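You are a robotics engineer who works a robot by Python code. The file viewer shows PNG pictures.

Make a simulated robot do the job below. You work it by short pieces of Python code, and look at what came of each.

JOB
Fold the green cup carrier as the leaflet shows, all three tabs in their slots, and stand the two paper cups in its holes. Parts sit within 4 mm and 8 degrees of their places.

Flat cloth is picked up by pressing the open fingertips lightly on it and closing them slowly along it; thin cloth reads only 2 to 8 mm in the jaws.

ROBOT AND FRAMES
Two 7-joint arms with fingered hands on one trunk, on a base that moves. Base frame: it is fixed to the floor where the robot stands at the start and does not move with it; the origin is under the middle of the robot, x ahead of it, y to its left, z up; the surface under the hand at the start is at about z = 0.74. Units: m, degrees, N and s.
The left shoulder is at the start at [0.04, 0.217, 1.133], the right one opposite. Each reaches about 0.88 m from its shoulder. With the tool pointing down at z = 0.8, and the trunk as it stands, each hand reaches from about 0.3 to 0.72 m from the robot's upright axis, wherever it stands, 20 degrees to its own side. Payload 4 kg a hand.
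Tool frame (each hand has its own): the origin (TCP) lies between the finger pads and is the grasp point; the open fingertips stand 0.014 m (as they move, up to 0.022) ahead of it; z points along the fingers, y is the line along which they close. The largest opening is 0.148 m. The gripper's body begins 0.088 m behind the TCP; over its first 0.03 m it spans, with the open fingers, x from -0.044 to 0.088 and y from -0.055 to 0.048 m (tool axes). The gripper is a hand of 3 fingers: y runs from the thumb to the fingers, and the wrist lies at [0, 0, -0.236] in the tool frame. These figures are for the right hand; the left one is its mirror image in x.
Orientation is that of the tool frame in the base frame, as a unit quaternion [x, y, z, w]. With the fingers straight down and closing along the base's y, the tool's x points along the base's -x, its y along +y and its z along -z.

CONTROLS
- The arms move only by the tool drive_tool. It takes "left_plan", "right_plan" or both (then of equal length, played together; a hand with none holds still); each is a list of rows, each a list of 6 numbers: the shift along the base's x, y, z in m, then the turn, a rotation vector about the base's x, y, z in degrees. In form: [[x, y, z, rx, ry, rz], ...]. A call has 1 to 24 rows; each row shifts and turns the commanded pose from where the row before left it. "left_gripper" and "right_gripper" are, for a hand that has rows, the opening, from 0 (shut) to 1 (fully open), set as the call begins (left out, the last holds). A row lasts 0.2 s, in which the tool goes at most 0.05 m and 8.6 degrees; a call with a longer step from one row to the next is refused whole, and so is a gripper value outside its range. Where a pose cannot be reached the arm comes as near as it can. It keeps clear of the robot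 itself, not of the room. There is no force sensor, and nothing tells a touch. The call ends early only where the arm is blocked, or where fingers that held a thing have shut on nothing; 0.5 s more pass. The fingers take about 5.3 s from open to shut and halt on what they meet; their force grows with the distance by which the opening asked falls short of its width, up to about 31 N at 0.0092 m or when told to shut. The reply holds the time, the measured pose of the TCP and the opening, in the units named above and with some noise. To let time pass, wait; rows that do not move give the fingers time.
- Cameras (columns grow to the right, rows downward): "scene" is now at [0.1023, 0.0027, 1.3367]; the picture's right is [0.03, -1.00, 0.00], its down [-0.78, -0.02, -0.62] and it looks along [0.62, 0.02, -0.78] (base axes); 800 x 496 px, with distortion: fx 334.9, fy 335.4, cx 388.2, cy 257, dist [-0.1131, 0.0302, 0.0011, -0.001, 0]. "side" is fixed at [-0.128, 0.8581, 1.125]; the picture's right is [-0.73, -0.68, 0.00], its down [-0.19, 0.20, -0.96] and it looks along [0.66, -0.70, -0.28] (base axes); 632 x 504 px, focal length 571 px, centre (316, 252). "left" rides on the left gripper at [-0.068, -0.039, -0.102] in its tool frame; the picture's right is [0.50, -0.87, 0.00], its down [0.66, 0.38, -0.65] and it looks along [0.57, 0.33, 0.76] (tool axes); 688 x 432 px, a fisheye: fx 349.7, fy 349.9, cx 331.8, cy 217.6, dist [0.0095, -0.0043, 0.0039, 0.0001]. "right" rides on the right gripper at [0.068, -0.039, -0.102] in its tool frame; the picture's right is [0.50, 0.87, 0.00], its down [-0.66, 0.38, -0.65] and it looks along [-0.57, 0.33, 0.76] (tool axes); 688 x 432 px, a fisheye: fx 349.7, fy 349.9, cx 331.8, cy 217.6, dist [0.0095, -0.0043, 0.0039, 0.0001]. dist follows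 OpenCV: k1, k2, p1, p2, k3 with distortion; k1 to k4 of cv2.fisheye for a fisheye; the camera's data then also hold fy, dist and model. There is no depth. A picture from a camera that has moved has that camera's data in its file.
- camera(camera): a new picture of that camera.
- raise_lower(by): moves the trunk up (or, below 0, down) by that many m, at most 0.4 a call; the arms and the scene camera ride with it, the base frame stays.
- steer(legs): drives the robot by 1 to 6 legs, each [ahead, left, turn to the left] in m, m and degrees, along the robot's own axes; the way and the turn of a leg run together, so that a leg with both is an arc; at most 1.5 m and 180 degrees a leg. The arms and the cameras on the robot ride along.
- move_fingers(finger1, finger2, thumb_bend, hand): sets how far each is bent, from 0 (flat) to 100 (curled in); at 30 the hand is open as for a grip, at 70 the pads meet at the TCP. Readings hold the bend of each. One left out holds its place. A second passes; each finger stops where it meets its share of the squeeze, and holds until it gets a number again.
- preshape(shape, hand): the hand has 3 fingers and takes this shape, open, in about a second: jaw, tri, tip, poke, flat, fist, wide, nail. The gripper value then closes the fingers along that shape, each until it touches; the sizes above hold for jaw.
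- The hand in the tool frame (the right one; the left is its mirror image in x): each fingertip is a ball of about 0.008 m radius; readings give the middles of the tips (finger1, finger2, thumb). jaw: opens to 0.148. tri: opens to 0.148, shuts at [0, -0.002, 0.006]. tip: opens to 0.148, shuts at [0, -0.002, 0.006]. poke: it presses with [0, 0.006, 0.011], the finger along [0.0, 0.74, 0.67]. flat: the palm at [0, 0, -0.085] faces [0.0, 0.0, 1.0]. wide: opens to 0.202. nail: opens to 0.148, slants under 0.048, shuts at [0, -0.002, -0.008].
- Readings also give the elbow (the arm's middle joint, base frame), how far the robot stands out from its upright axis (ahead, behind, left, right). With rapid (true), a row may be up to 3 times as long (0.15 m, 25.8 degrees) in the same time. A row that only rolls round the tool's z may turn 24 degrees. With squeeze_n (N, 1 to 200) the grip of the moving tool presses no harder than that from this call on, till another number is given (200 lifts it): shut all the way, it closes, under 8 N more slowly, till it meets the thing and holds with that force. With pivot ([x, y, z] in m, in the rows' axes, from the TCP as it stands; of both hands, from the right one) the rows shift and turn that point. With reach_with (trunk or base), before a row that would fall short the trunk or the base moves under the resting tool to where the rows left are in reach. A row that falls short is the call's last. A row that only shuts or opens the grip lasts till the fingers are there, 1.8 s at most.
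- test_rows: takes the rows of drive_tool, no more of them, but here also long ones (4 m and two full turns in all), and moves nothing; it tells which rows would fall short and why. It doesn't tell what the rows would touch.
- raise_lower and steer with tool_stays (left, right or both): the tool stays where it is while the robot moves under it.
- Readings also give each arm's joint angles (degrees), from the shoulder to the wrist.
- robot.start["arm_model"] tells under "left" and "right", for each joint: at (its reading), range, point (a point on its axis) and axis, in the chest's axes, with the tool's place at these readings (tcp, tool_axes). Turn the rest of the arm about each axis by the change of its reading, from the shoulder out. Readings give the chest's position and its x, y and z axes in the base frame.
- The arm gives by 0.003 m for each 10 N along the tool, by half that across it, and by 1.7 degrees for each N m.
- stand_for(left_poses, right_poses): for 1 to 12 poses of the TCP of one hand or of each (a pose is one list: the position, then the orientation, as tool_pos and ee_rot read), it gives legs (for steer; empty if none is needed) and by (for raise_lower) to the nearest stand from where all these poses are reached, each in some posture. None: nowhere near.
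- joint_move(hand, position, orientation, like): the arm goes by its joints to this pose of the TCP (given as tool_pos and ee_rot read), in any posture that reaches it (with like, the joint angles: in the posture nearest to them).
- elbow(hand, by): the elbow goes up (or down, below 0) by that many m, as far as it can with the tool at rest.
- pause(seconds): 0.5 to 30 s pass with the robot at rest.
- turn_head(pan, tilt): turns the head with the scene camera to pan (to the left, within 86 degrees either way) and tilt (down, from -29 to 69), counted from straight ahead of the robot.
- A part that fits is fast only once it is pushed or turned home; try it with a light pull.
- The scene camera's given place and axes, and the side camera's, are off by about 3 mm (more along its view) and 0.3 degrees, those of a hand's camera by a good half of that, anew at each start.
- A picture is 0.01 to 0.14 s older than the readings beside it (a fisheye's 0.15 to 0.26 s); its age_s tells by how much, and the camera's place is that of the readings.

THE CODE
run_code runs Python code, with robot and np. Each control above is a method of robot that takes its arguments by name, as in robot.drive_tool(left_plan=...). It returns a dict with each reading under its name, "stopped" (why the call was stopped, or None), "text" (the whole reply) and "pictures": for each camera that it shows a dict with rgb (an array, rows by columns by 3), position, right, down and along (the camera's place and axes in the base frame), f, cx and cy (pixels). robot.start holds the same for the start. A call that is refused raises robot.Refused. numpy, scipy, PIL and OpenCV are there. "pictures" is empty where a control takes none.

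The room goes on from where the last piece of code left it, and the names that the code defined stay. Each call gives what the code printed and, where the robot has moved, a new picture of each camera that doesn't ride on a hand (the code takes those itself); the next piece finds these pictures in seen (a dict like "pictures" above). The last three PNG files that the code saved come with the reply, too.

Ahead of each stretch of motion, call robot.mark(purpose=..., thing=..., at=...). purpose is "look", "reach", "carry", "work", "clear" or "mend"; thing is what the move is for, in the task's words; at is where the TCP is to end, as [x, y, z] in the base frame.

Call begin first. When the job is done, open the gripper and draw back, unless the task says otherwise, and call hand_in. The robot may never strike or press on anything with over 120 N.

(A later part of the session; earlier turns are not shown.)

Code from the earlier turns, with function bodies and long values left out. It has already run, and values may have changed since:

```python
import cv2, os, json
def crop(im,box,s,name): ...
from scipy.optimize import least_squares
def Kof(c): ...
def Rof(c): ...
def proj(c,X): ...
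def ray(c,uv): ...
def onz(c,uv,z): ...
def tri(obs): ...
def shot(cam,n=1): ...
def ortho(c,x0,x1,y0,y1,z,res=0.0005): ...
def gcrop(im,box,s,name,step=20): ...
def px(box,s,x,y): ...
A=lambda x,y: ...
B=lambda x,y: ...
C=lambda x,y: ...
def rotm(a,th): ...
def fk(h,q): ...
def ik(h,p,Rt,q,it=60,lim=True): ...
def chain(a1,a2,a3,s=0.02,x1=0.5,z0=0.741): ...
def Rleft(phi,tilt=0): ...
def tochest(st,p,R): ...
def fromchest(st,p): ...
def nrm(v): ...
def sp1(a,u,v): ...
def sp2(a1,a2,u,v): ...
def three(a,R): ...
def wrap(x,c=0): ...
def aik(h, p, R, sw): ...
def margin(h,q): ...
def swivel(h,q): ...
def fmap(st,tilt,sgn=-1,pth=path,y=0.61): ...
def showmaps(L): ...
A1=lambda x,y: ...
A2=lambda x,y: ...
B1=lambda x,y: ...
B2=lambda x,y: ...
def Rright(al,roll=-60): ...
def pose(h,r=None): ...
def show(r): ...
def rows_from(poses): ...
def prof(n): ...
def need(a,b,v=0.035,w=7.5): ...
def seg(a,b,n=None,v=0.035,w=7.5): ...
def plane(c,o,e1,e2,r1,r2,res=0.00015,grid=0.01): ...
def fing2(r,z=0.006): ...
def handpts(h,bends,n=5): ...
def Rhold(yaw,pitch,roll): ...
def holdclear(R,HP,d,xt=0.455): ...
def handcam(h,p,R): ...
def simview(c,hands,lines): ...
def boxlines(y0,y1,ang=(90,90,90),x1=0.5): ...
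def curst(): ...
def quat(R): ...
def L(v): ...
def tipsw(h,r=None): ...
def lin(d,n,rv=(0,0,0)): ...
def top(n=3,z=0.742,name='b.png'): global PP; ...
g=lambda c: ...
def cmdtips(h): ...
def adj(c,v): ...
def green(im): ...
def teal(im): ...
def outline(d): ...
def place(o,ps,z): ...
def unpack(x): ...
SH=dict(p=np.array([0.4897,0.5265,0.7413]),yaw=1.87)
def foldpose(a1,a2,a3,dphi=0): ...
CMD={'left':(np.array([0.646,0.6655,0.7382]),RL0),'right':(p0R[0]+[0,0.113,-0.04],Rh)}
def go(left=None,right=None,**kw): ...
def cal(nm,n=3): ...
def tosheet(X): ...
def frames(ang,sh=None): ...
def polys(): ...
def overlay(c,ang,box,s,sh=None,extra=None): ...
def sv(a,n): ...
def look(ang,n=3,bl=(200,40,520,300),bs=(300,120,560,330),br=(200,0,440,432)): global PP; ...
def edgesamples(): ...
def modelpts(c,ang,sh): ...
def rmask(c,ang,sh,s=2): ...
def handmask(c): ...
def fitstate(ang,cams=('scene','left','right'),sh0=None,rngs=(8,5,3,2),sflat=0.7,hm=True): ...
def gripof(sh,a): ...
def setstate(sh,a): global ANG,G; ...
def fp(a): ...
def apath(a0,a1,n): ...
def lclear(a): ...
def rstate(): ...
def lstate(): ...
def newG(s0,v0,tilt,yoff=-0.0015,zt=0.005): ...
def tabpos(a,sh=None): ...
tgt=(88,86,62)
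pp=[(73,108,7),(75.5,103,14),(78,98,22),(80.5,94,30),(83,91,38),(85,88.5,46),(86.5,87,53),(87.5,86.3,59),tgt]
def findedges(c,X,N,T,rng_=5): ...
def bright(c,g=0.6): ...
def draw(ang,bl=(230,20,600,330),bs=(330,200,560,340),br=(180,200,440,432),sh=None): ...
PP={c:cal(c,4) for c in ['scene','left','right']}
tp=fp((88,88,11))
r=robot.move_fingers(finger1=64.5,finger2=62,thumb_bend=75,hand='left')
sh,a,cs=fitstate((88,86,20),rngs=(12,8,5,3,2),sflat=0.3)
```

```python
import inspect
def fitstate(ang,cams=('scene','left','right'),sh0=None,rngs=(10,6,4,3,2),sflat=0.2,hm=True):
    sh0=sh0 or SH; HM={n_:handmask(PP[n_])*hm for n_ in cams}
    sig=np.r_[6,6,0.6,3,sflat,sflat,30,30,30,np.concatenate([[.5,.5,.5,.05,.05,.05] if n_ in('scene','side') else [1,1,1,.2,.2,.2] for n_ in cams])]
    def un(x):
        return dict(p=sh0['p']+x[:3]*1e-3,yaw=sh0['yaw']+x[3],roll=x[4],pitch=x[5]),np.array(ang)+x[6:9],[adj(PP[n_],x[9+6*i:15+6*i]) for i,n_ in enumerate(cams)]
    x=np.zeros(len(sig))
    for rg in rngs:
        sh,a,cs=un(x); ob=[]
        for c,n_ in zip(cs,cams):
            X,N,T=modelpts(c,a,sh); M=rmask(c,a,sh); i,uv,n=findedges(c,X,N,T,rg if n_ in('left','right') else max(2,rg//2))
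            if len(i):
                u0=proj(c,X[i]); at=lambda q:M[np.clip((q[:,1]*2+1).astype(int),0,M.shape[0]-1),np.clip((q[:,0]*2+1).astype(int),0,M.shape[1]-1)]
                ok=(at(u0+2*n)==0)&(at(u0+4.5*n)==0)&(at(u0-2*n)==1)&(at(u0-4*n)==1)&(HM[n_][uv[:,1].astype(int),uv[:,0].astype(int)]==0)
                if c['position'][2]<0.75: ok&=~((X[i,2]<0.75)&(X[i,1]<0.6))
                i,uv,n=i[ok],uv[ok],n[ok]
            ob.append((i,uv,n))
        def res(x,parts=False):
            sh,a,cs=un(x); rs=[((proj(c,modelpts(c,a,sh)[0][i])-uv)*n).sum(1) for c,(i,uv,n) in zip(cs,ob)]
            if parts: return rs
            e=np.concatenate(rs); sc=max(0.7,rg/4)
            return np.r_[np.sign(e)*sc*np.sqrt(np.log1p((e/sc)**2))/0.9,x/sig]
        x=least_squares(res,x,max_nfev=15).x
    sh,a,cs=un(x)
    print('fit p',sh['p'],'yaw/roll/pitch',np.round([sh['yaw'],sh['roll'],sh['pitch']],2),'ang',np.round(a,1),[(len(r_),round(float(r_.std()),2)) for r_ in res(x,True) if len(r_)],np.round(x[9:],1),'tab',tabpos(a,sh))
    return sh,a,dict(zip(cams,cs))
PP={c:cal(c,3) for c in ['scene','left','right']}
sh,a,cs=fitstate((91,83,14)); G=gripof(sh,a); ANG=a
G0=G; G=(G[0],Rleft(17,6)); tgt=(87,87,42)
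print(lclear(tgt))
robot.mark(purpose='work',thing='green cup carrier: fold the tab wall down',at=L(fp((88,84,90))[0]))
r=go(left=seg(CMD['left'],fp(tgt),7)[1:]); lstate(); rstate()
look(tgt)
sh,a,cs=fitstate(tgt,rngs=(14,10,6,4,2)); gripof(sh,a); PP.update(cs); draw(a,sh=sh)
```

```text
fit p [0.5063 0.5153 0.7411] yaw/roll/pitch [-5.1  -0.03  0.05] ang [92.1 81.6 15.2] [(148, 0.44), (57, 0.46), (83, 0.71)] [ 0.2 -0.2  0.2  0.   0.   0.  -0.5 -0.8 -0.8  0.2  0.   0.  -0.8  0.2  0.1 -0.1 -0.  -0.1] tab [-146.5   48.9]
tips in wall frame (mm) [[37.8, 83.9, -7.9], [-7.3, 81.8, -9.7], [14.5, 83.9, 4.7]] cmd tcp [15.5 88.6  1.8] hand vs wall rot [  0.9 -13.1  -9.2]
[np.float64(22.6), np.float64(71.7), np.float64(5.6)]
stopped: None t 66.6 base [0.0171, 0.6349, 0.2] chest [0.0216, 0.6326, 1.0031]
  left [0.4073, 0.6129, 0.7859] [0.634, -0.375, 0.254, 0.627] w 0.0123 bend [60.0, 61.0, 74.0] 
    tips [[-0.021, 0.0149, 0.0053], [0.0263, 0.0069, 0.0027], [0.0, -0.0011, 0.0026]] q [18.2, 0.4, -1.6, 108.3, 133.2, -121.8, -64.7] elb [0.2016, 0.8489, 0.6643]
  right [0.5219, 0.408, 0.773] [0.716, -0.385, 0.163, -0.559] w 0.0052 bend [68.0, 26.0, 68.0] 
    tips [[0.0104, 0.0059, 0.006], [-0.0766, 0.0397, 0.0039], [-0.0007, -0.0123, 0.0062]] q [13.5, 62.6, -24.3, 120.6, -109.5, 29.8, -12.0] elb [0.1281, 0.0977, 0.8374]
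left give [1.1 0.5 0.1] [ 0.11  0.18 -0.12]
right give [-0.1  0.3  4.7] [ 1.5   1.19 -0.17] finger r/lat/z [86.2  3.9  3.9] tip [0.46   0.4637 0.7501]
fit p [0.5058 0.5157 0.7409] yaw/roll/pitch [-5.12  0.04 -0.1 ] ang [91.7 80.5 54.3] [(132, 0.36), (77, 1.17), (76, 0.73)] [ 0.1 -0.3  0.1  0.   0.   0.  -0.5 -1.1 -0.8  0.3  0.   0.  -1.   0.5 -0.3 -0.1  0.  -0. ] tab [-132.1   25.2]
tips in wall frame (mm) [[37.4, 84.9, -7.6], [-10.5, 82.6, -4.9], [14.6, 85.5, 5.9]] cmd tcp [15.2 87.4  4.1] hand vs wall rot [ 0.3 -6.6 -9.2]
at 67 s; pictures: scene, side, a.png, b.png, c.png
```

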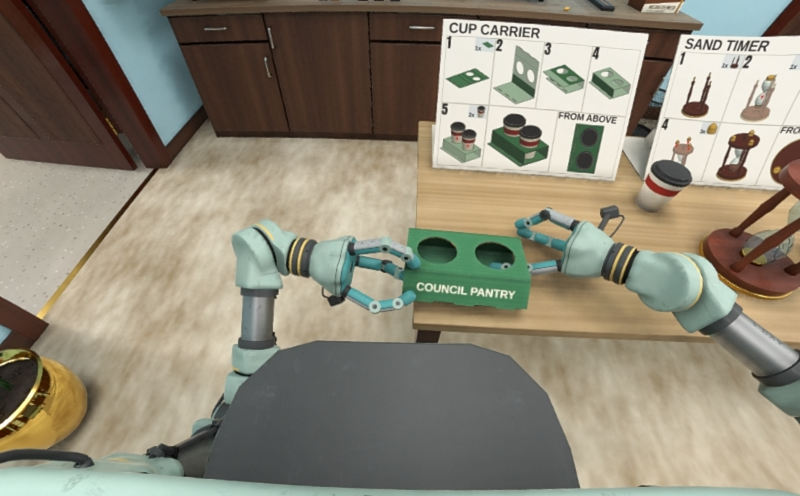

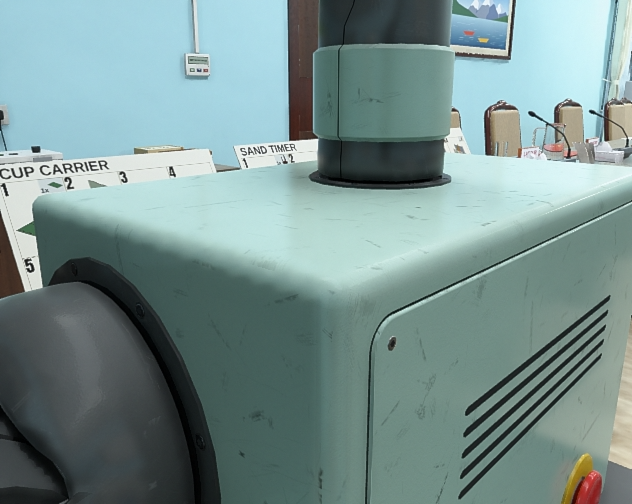

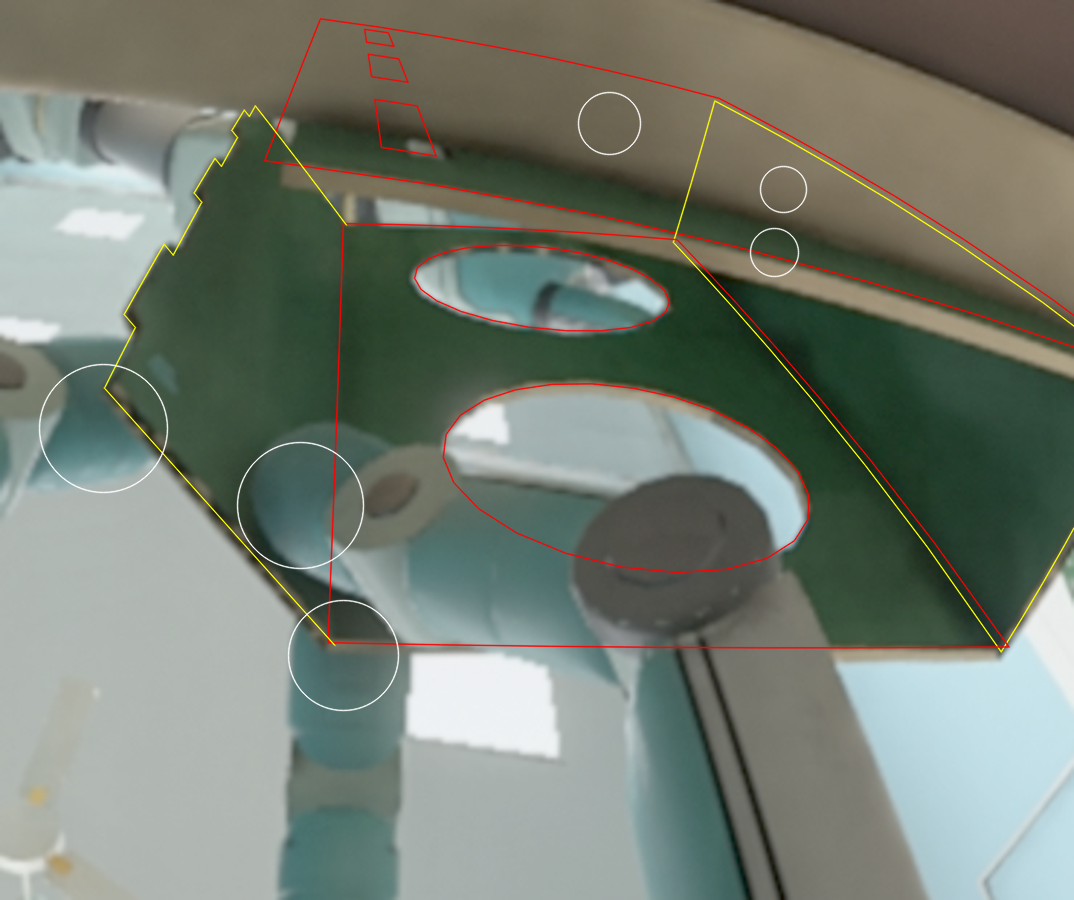

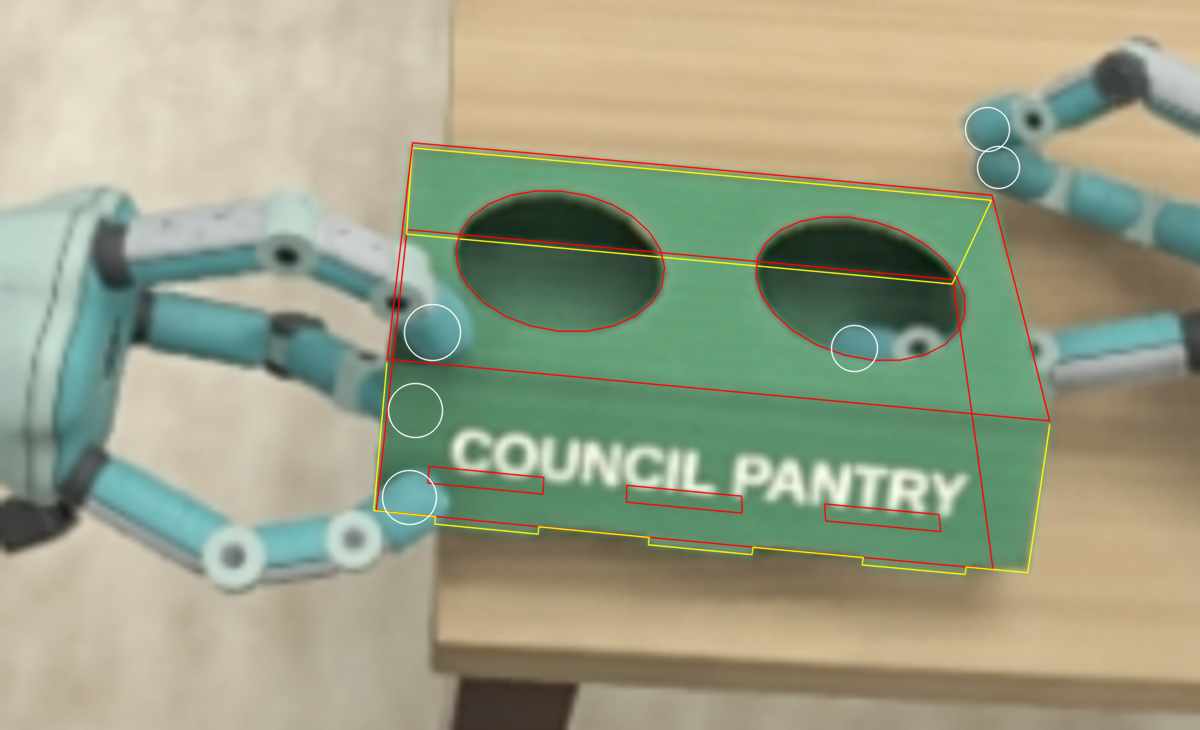

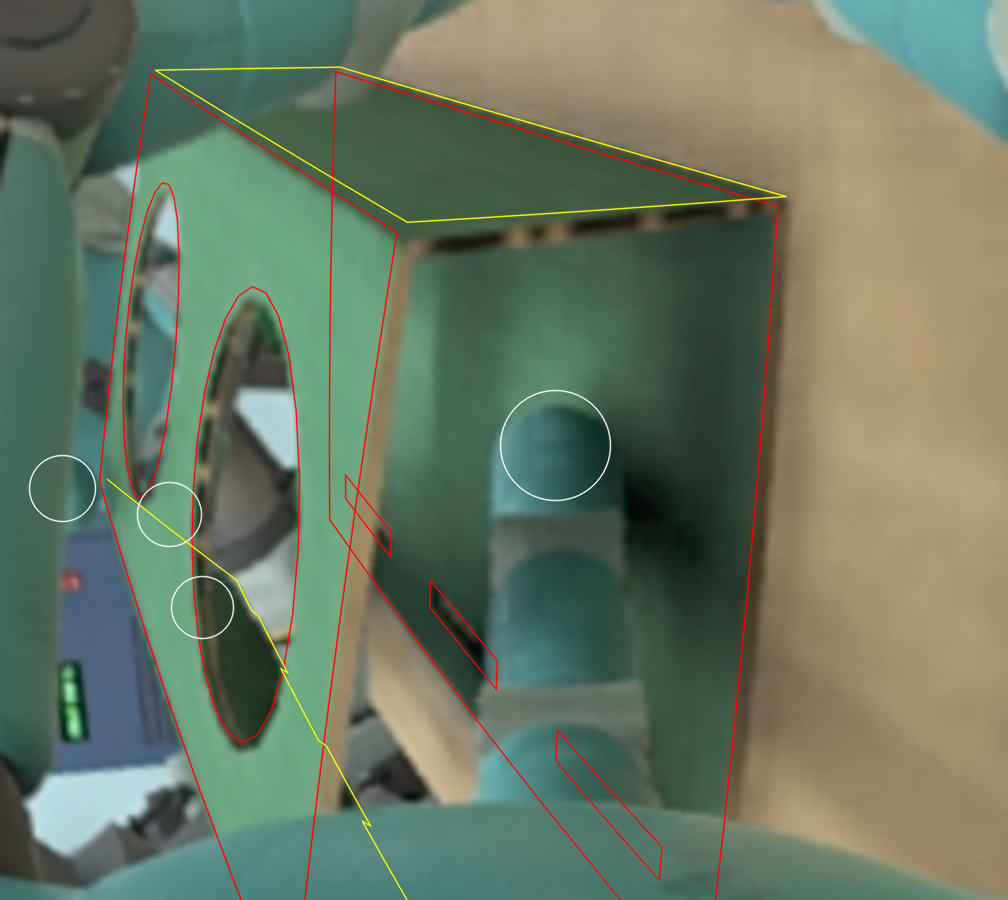

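```python
setstate(sh,a)
for t in [(89,81,75),(87,82,90),(86,83,100),(85,84,108),(85,83,112)]: print(t,[float(v) for v in lclear(t)],tabpos(t))
tgt=(86,83,104)
ps=[fp(t) for t in apath(ANG,tgt,9)]
print(robot.test_rows(left_plan=rows_from([CMD['left']]+ps+[fp((85,83,118))]))['text'])
r=go(left=ps); lstate(); rstate()
look(tgt)
sh,a,cs=fitstate(tgt,rngs=(14,10,6,4,2)); gripof(sh,a); PP.update(cs); draw(a,sh=sh,bl=(200,0,570,310))
```

```text
tips in wall frame (mm) [[37.4, 84.9, -7.6], [-10.5, 82.6, -4.9], [14.6, 85.5, 5.9]] cmd tcp [15.2 87.4  4.1] hand vs wall rot [ 0.3 -6.6 -9.2]
(89, 81, 75) [17.6, 60.1, 6.6] [-117.1   20.7]
(87, 82, 90) [6.8, 55.9, 1.6] [-104.6   18.9]
(86, 83, 100) [2.9, 54.9, -2.4] [-95.8  18. ]
(85, 84, 108) [1.4, 55.5, -5.8] [-88.6  18.3]
(85, 83, 112) [2.7, 56.3, -7.2] [-85.9  20.3]
every row is in reach
left fingertips at the last pose, as now bent (base frame): [[0.424, 0.606, 0.768], [0.412, 0.606, 0.815], [0.43, 0.608, 0.794]]
stopped: None t 69.1 base [0.0171, 0.6349, 0.2] chest [0.0211, 0.6311, 1.0035]
  left [0.4241, 0.6098, 0.7902] [-0.46, 0.581, -0.497, -0.452] w 0.0119 bend [60.0, 62.0, 76.0] 
    tips [[-0.0217, 0.0137, 0.0084], [0.0218, 0.0093, 0.0057], [-0.0006, 0.0012, 0.0007]] q [18.5, -0.2, -0.9, 109.5, 127.5, -118.1, -112.0] elb [0.2022, 0.8477, 0.6679]
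  right [0.5219, 0.408, 0.7733] [0.716, -0.385, 0.162, -0.559] w 0.0052 bend [68.0, 26.0, 68.0] 
    tips [[0.0104, 0.0059, 0.006], [-0.0766, 0.0397, 0.0039], [-0.0007, -0.0123, 0.0062]] q [13.5, 62.6, -24.3, 120.5, -109.2, 29.7, -12.2] elb [0.1298, 0.0977, 0.8359]
left give [ 0.2 -1.   0.2] [-0.02  0.29  0.04]
right give [-0.1  0.3  5. ] [ 1.54  1.28 -0.11] finger r/lat/z [86.2  3.9  3.9] tip [0.4599 0.4637 0.7505]
fit p [0.5059 0.5158 0.7417] yaw/roll/pitch [-5.13  0.45  0.03] ang [ 89.8  81.7 110.3] [(130, 0.36), (66, 0.79), (66, 0.76)] [-0.1  0.   0.2 -0.  -0.  -0.  -1.  -2.  -0.1 -0.   0.  -0.1 -0.7  0.6  0.4 -0.  -0.1 -0.1] tab [-89.3  14.7]
tips in wall frame (mm) [[35.2, 80.2, -8.3], [-8.1, 78.9, -1.9], [14.1, 86.0, 5.1]] cmd tcp [13.6 87.7  6. ] hand vs wall rot [-0.5  2.3 -9.7]
at 69 s; pictures: scene, side, a.png, b.png, c.png
```

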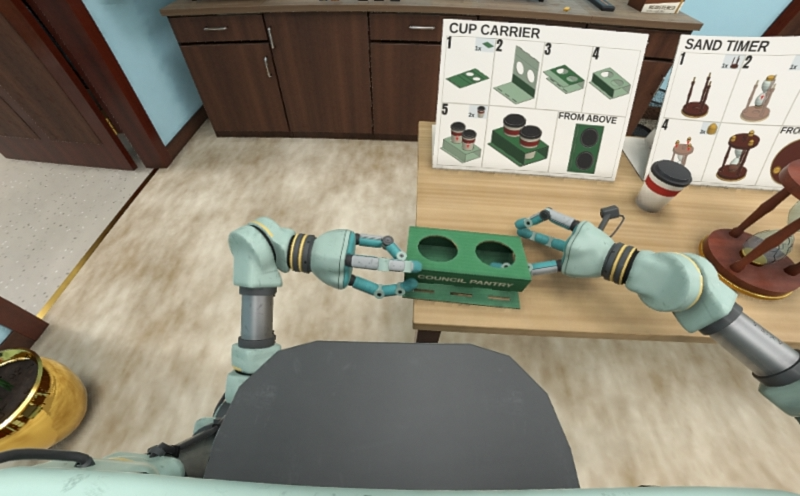

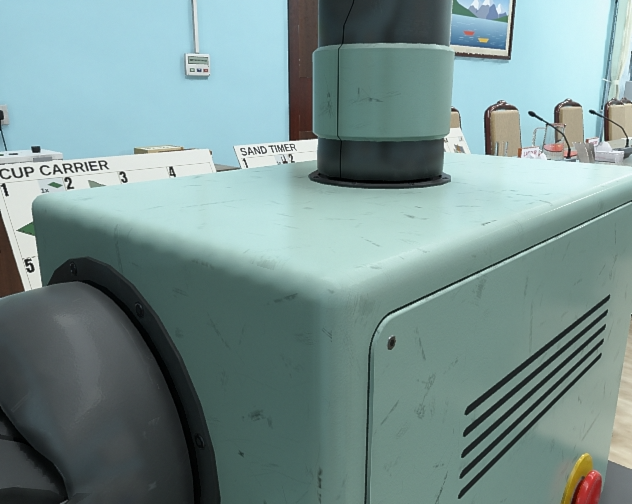

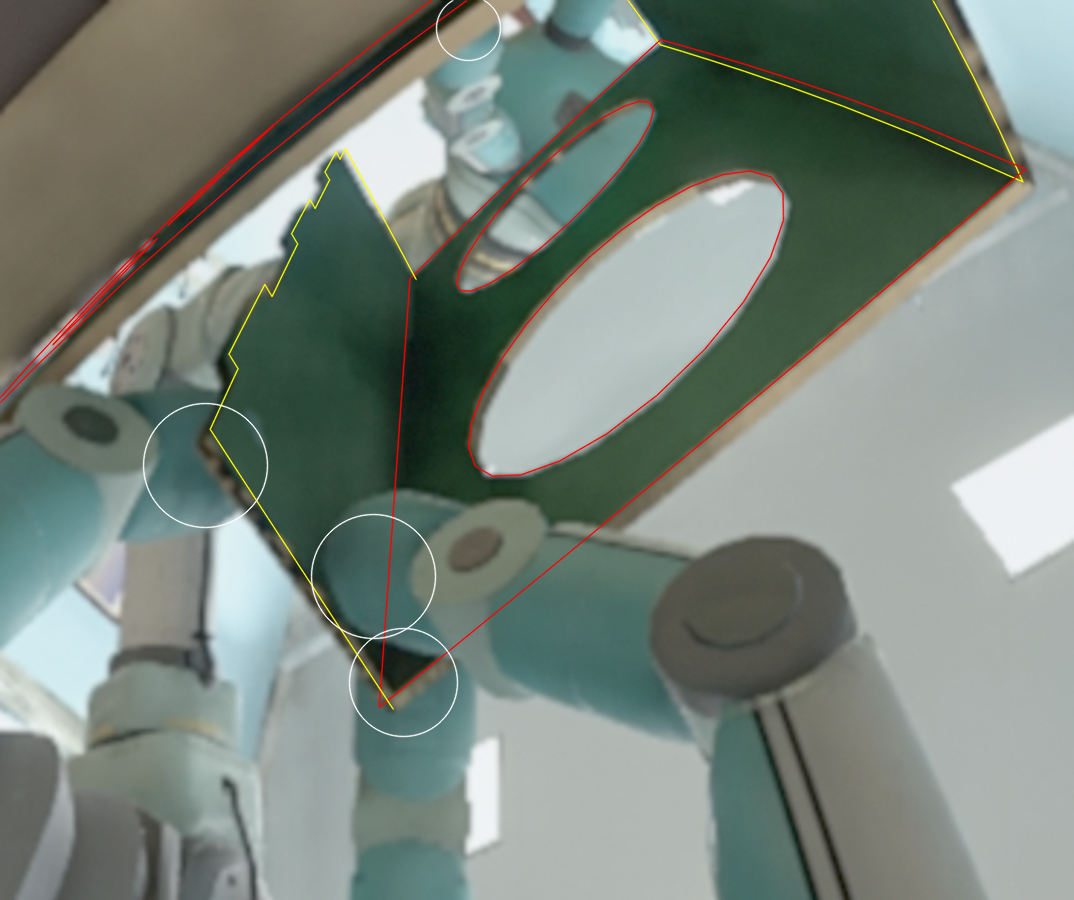

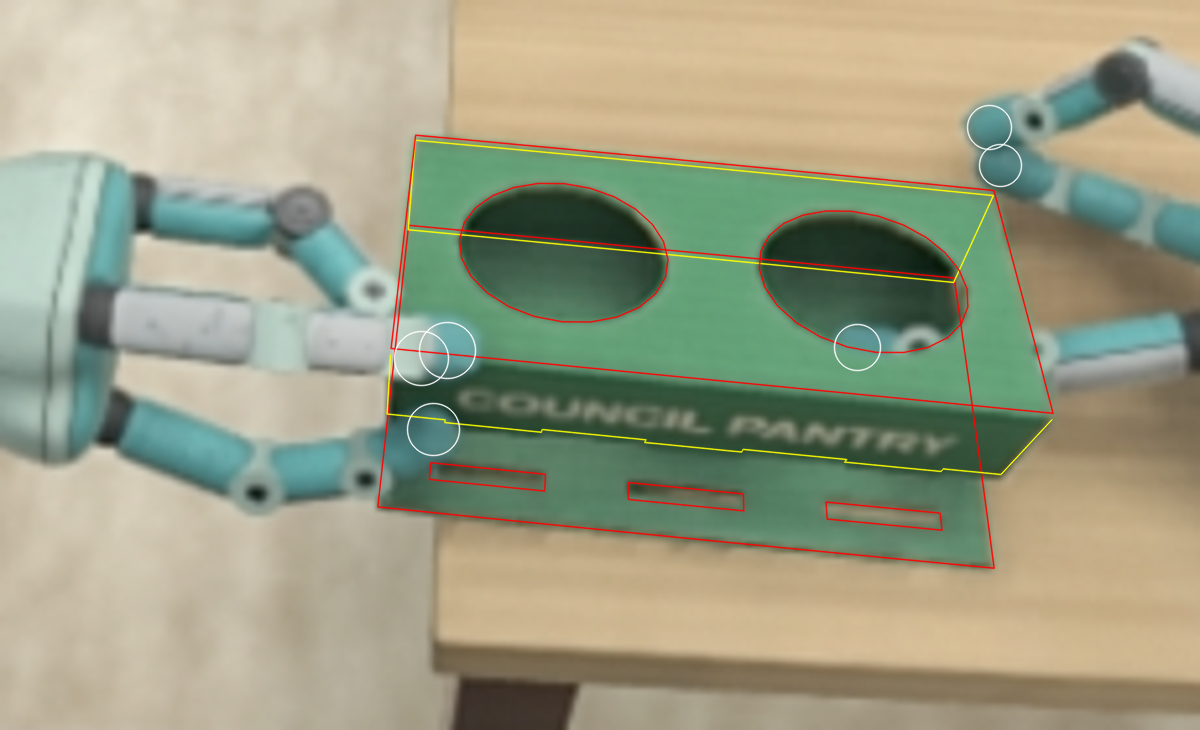

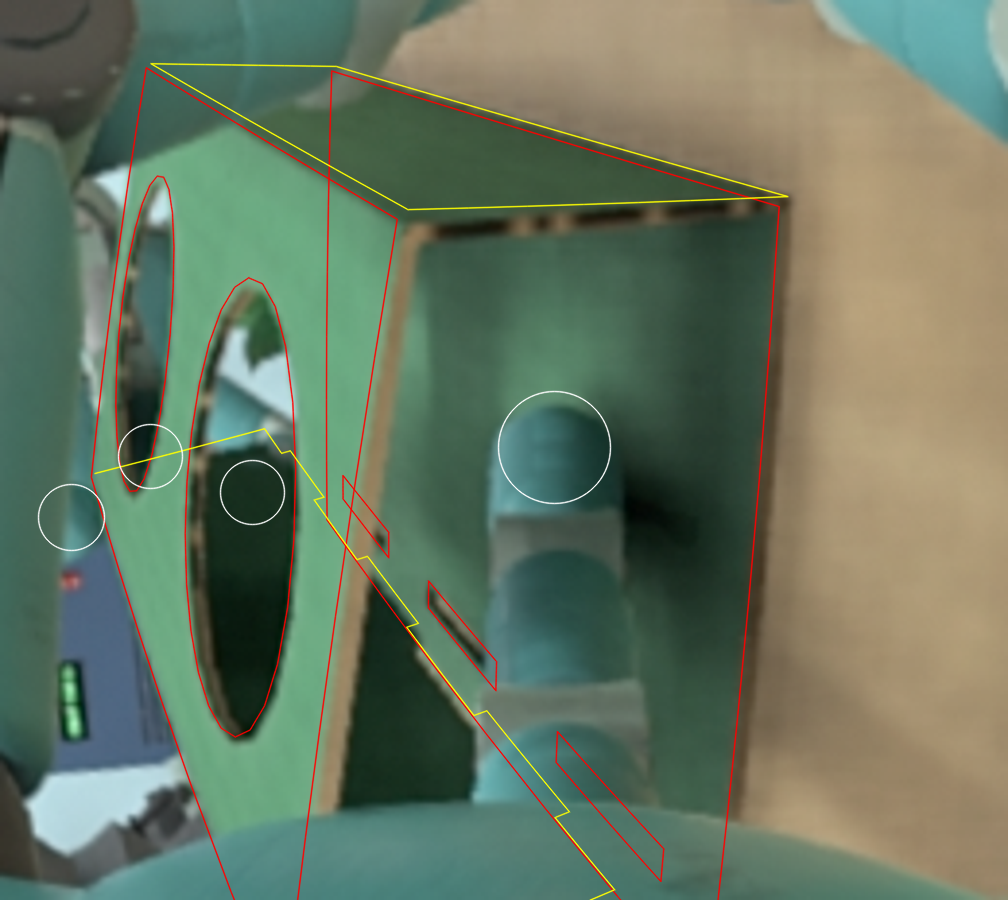

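```python
SH.update(p=np.array([0.506,0.5156,0.741]),yaw=-5.12)
def atbase(u,v,h,phi=270,tilt=12,yoff=-0.0035):
    Rz=rotm([0,0,1],np.radians(SH['yaw'])); R=Rz@Rleft(phi,tilt)
    return SH['p']+Rz@np.array([u,v,h])-R@np.array([0,yoff,0.0055]),R
w1=atbase(-0.0995,0.0855,0.043); w2=atbase(-0.0995,0.0865,0.032)
print(tosheet(CMD['left'][0]),tosheet(w1[0]),tosheet(w2[0]))
robot.mark(purpose='work',thing='green cup carrier: set the three tabs in their slots',at=L(w2[0]))
r=go(left=seg(CMD['left'],w1,4)[1:]+seg(w1,w2,4)[1:],left_gripper=0.09); lstate(); rstate()
tgt=(91,88,90); look(tgt,n=5)
sh,a,cs=fitstate(tgt,rngs=(12,8,6,4,2)); gripof(sh,a); PP.update(cs); draw(a,sh=sh,bl=(200,0,570,310),bs=(385,220,545,320))
```

```text
[-0.0903  0.0875  0.049 ] [-0.103   0.0909  0.0441] [-0.103   0.0919  0.0331]
stopped: None t 71.2 base [0.0171, 0.6349, 0.2] chest [0.0208, 0.6307, 1.0036]
  left [0.4119, 0.6146, 0.7753] [-0.524, 0.574, -0.423, -0.466] w 0.0143 bend [59.0, 62.0, 74.0] 
    tips [[-0.0223, 0.0146, 0.0084], [0.0224, 0.0076, 0.0073], [0.0002, -0.001, 0.002]] q [18.7, 4.9, -5.8, 112.3, 125.7, -116.2, -101.1] elb [0.2027, 0.8791, 0.6678]
  right [0.5218, 0.4081, 0.7729] [0.716, -0.385, 0.163, -0.559] w 0.0052 bend [68.0, 26.0, 68.0] 
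    tips [[0.0104, 0.0059, 0.006], [-0.0766, 0.0397, 0.0039], [-0.0007, -0.0123, 0.0062]] q [13.5, 62.5, -24.3, 120.5, -109.7, 29.7, -11.9] elb [0.1277, 0.1003, 0.8357]
left give [ 0.3 -1.7  1.2] [ 0.02  0.16 -0.22]
right give [-0.2  0.4  4.6] [ 1.5   1.19 -0.17] finger r/lat/z [86.2  3.9  3.9] tip [0.4599 0.4638 0.75  ]
fit p [0.5057 0.5156 0.741 ] yaw/roll/pitch [-5.03  0.05 -0.03] ang [99.9 78.6 89.2] [(133, 0.35), (64, 0.72), (67, 0.86)] [ 0.2 -0.1  0.1  0.   0.   0.  -0.4  0.4 -0.8  0.1  0.   0.  -0.6  0.5 -0.2 -0.1 -0.  -0.1] tab [-109.6    1. ]
tips in wall frame (mm) [[36.6, 86.9, -7.6], [-7.6, 78.7, -2.3], [12.7, 88.4, 7.1]] cmd tcp [13.7 92.1  5.7] hand vs wall rot [ 0.2 -2.3 -3. ]
at 71 s; pictures: scene, side, a.png, b.png, c.png
```

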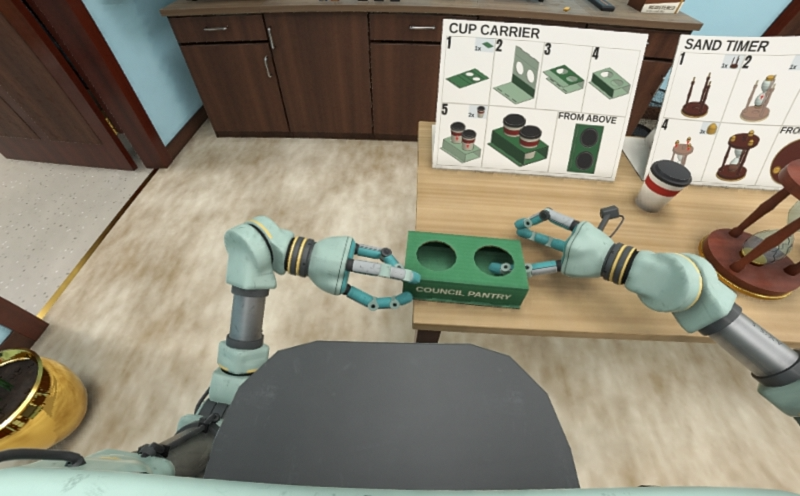

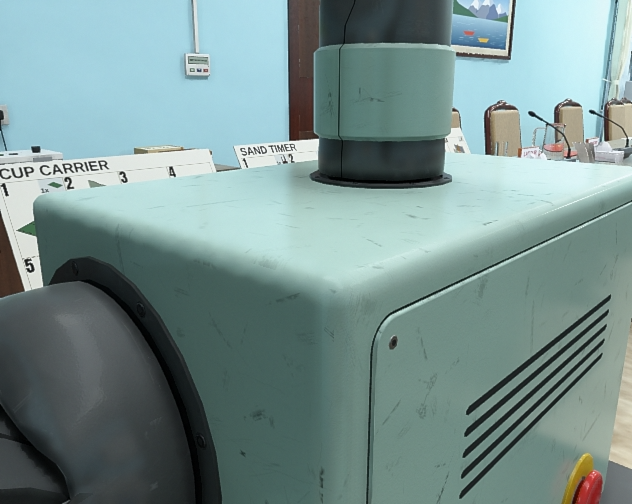

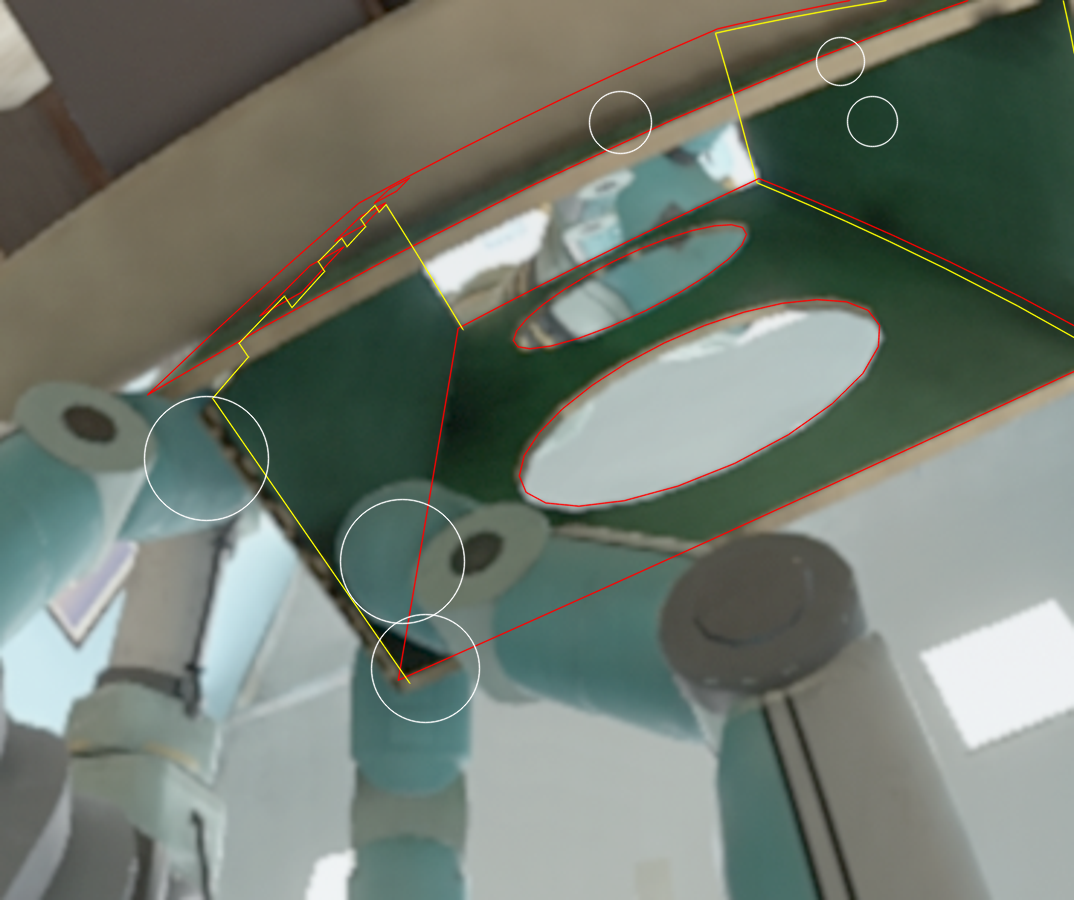

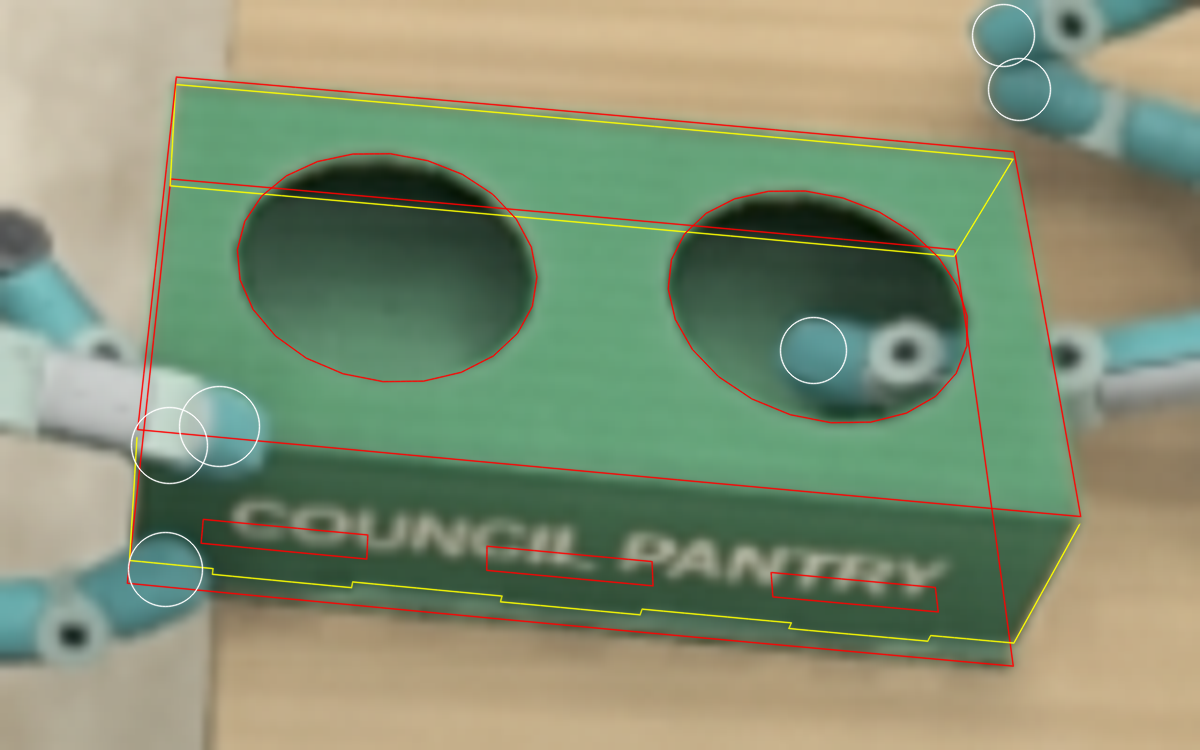

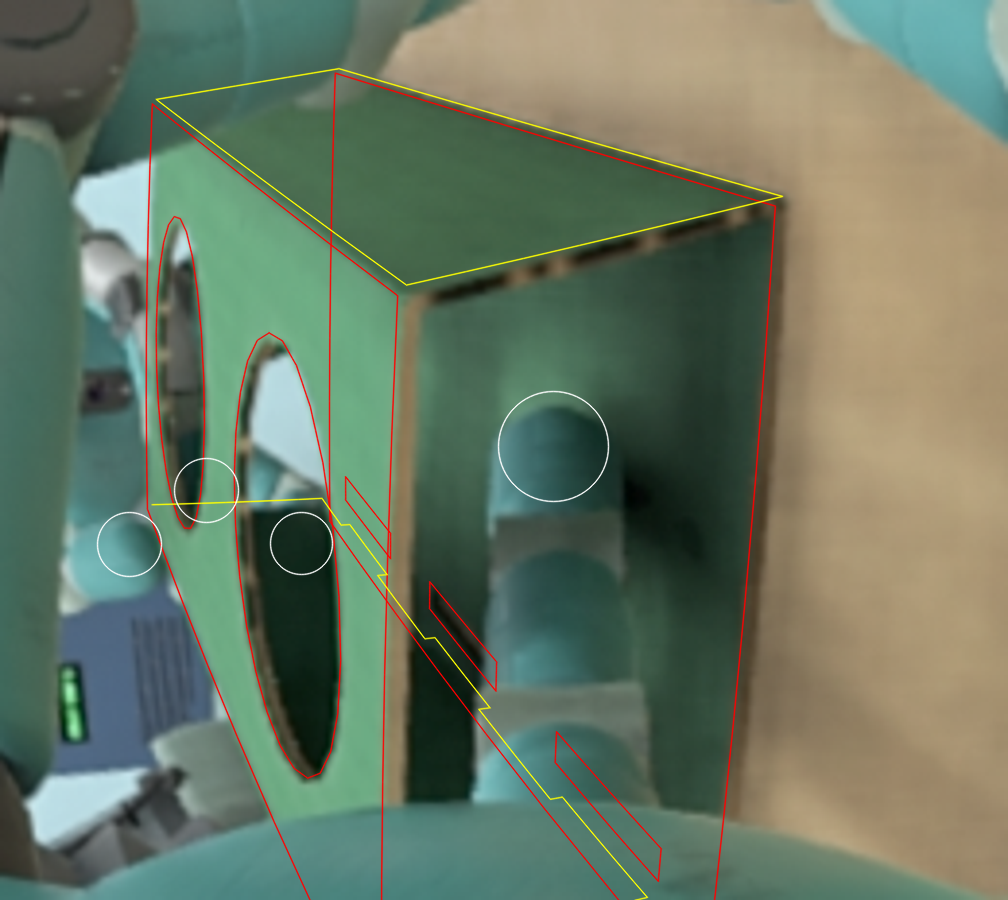

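```python
r=robot.move_fingers(finger1=67,finger2=60,thumb_bend=68,hand='left'); show(r); lstate(); rstate()
tgt=(93,86,90); look(tgt,n=5)
sh,a,cs=fitstate(tgt,rngs=(12,8,6,4,2)); gripof(sh,a); PP.update(cs); draw(a,sh=sh,bl=(200,0,570,310),bs=(385,220,545,320))
```

```text
stopped: None t 72.7 base [0.0171, 0.6349, 0.2] chest [0.0209, 0.631, 1.0035]
  left [0.4127, 0.6155, 0.7747] [-0.525, 0.574, -0.423, -0.465] w 0.0032 bend [69.0, 60.0, 68.0] 
    tips [[-0.0076, 0.0069, 0.0063], [0.0236, 0.0097, 0.0078], [-0.0001, -0.0102, 0.0063]] q [18.7, 5.0, -5.8, 112.2, 125.7, -116.3, -101.1] elb [0.2014, 0.8773, 0.6693]
  right [0.5219, 0.4082, 0.773] [0.716, -0.385, 0.163, -0.559] w 0.0052 bend [68.0, 26.0, 68.0] 
    tips [[0.0104, 0.0059, 0.006], [-0.0766, 0.0397, 0.0039], [-0.0007, -0.0123, 0.0062]] q [13.5, 62.5, -24.3, 120.5, -109.4, 29.7, -12.1] elb [0.1309, 0.0971, 0.8343]
left give [ 1.1 -0.8  0.6] [ 0.13  0.14 -0.11]
right give [-0.1  0.5  4.7] [ 1.5   1.19 -0.17] finger r/lat/z [86.2  3.9  3.9] tip [0.46   0.4639 0.7501]
fit p [0.5054 0.5162 0.7412] yaw/roll/pitch [-4.94  0.06 -0.08] ang [80.4 91.4 81.7] [(132, 0.24), (94, 0.81), (76, 0.64)] [ 0.  -0.   0.2 -0.   0.   0.  -0.7 -0.8 -0.1  0.1 -0.2  0.  -0.9  0.3 -0.1 -0.2 -0.1 -0.1] tab [-104.5   14.7]
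tips in wall frame (mm) [[37.5, 86.5, -6.0], [9.4, 78.5, -17.3], [25.6, 84.8, 8.3]] cmd tcp [28.  91.7 -2.8] hand vs wall rot [  0.6 -16.6  -3. ]
at 73 s; pictures: scene, side, a.png, b.png, c.png
```

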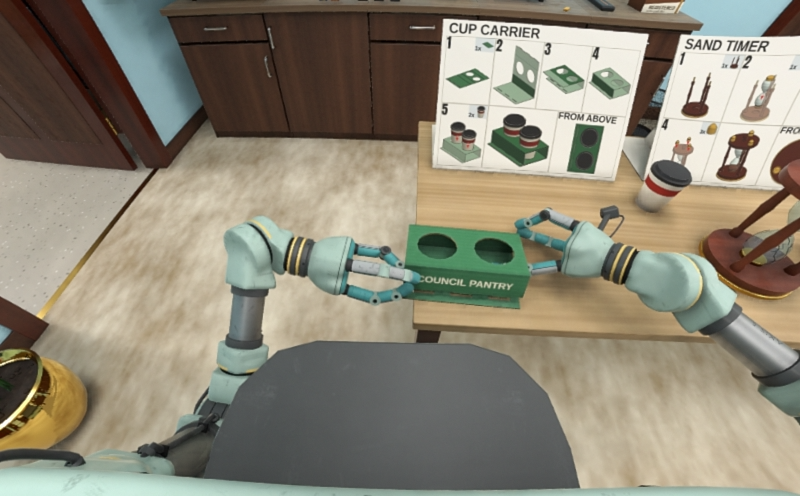

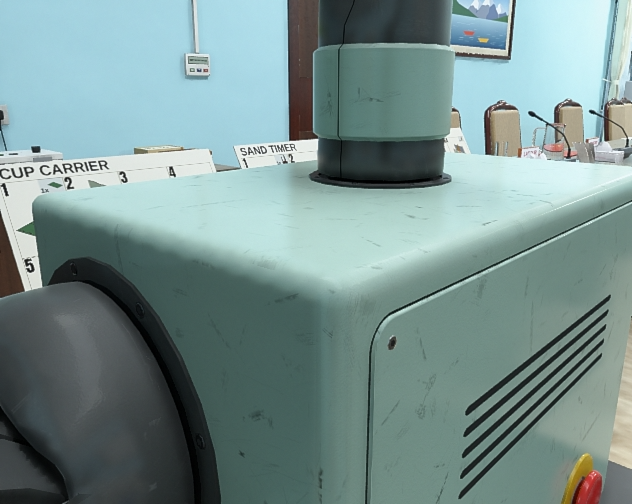

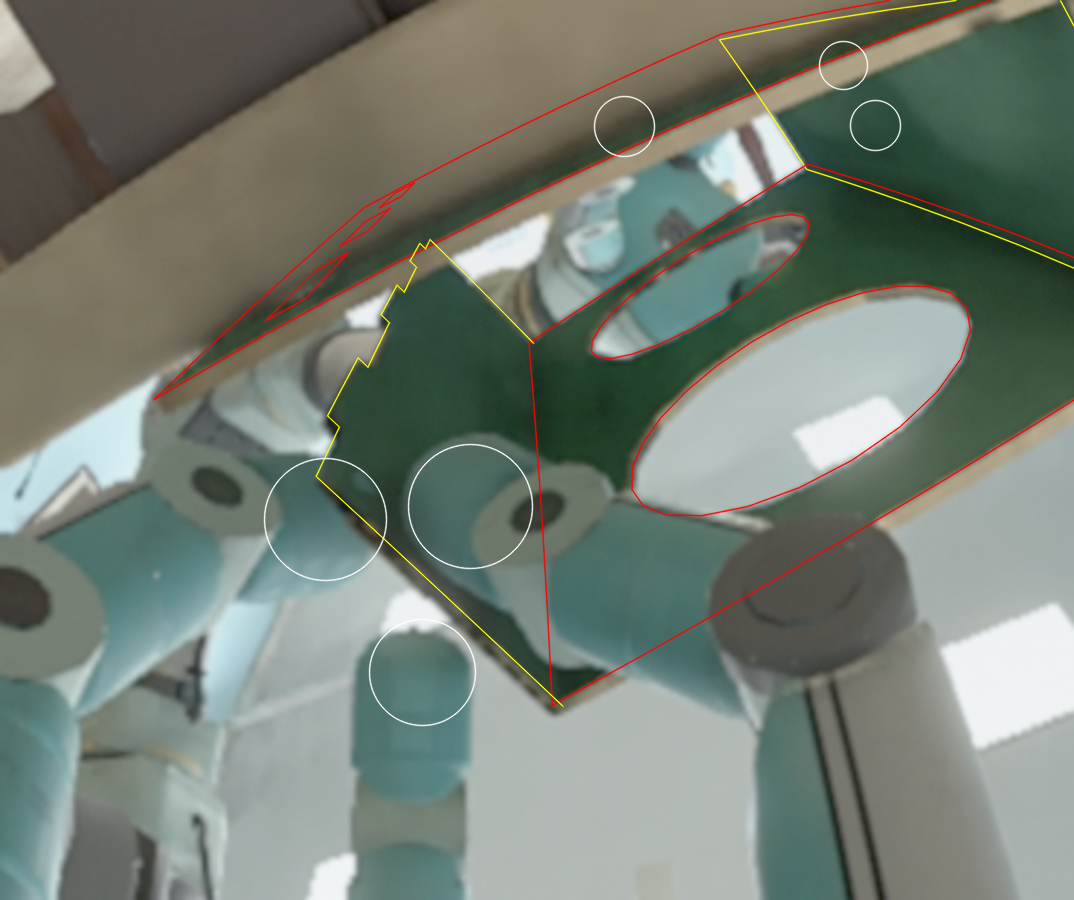

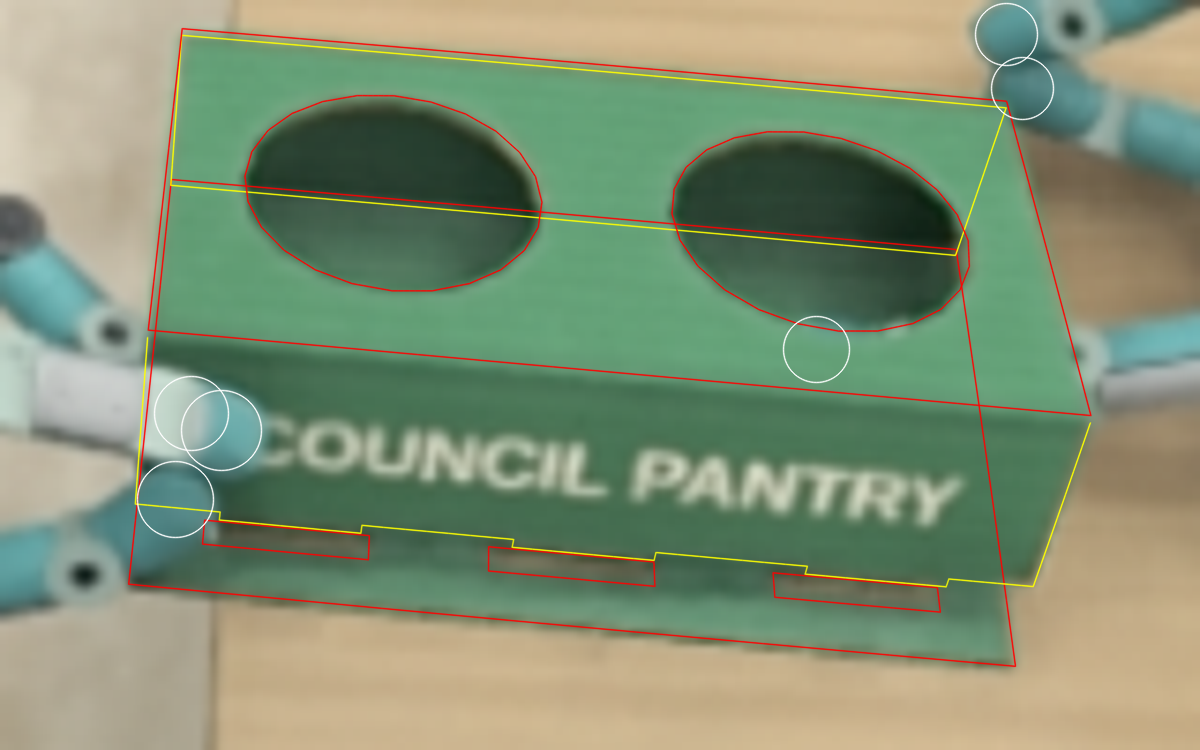

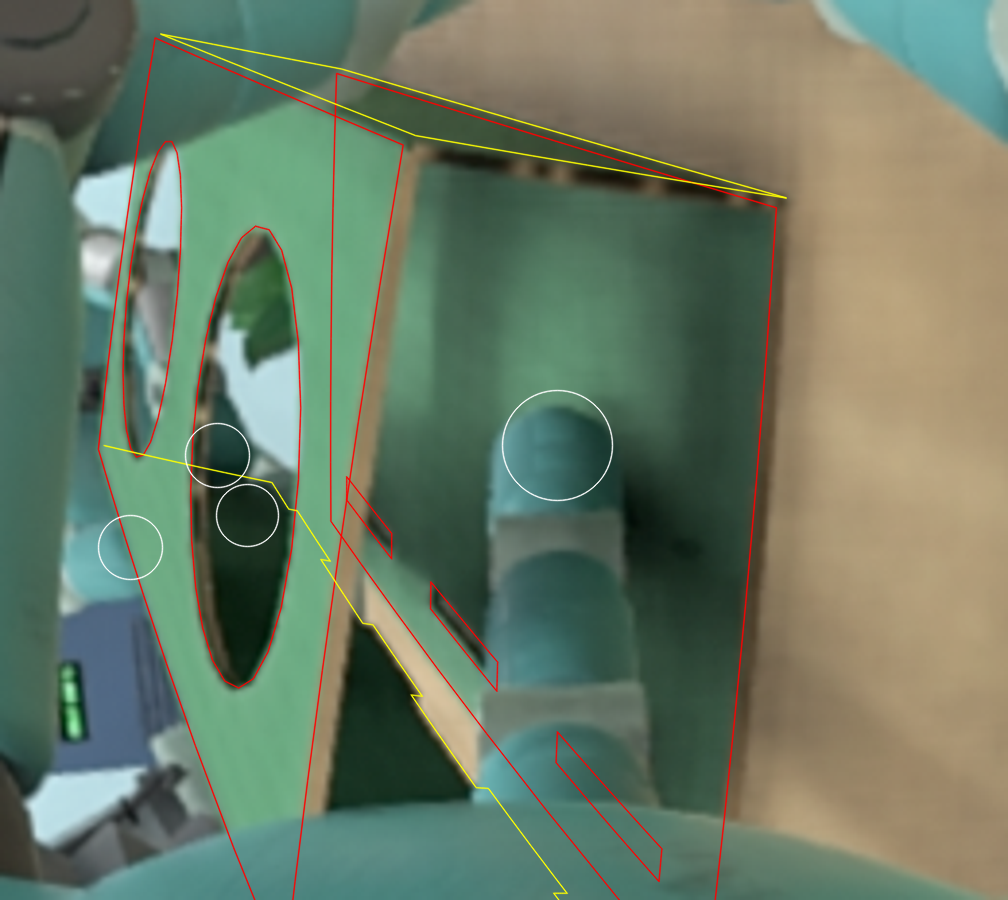

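```python
w=atbase(-0.103,0.0865,0.041)
robot.mark(purpose='mend',thing='tab wall of the green cup carrier: grip higher',at=L(w[0]))
r=go(left=[CMD['left']]*2+seg(CMD['left'],w,3)[1:],left_gripper=0.2); lstate(); rstate()
tgt=(90,84,85); look(tgt,n=4)
sh,a,cs=fitstate(tgt,rngs=(20,14,8,6,4,2)); gripof(sh,a); PP.update(cs); draw(a,sh=sh,bl=(200,0,570,310),bs=(385,220,545,320))
```

```text
stopped: None t 75.1 base [0.0171, 0.6349, 0.2] chest [0.0208, 0.6311, 1.0035]
  left [0.4093, 0.6174, 0.7831] [-0.525, 0.574, -0.423, -0.465] w 0.0278 bend [62.0, 62.0, 62.0] 
    tips [[-0.0197, 0.0098, 0.0059], [0.0195, 0.0114, 0.0051], [0.0, -0.0222, 0.0065]] q [19.2, 5.7, -6.2, 113.9, 126.0, -115.6, -99.4] elb [0.2024, 0.8851, 0.6708]
  right [0.5219, 0.4082, 0.773] [0.716, -0.385, 0.163, -0.559] w 0.0052 bend [68.0, 26.0, 68.0] 
    tips [[0.0104, 0.0059, 0.006], [-0.0766, 0.0397, 0.0039], [-0.0007, -0.0123, 0.0062]] q [13.5, 62.5, -24.3, 120.5, -109.4, 29.7, -12.1] elb [0.1309, 0.0971, 0.8343]
left give [ 1.2  0.8 -0. ] [ 0.13  0.14 -0.11]
right give [-0.1  0.5  4.7] [ 1.5   1.19 -0.17] finger r/lat/z [86.2  3.9  3.9] tip [0.46   0.4639 0.7501]
fit p [0.5055 0.5159 0.7411] yaw/roll/pitch [-4.97  0.04  0.02] ang [80.8 93.5 72.4] [(126, 0.21), (62, 0.73), (80, 0.9)] [ 0.1  0.   0.1 -0.   0.   0.  -0.6 -0.5 -0.8  0.1 -0.1 -0.1 -0.8  0.2 -0.5 -0.2 -0.1 -0. ] tab [-110.5   12.1]
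tips in wall frame (mm) [[39.0, 91.2, -7.3], [4.2, 83.8, -23.9], [8.8, 86.3, 14.6]] cmd tcp [16.6 91.9 -7.4] hand vs wall rot [  0.8 -23.3  -3. ]
at 75 s; pictures: scene, side, a.png, b.png, c.png
```

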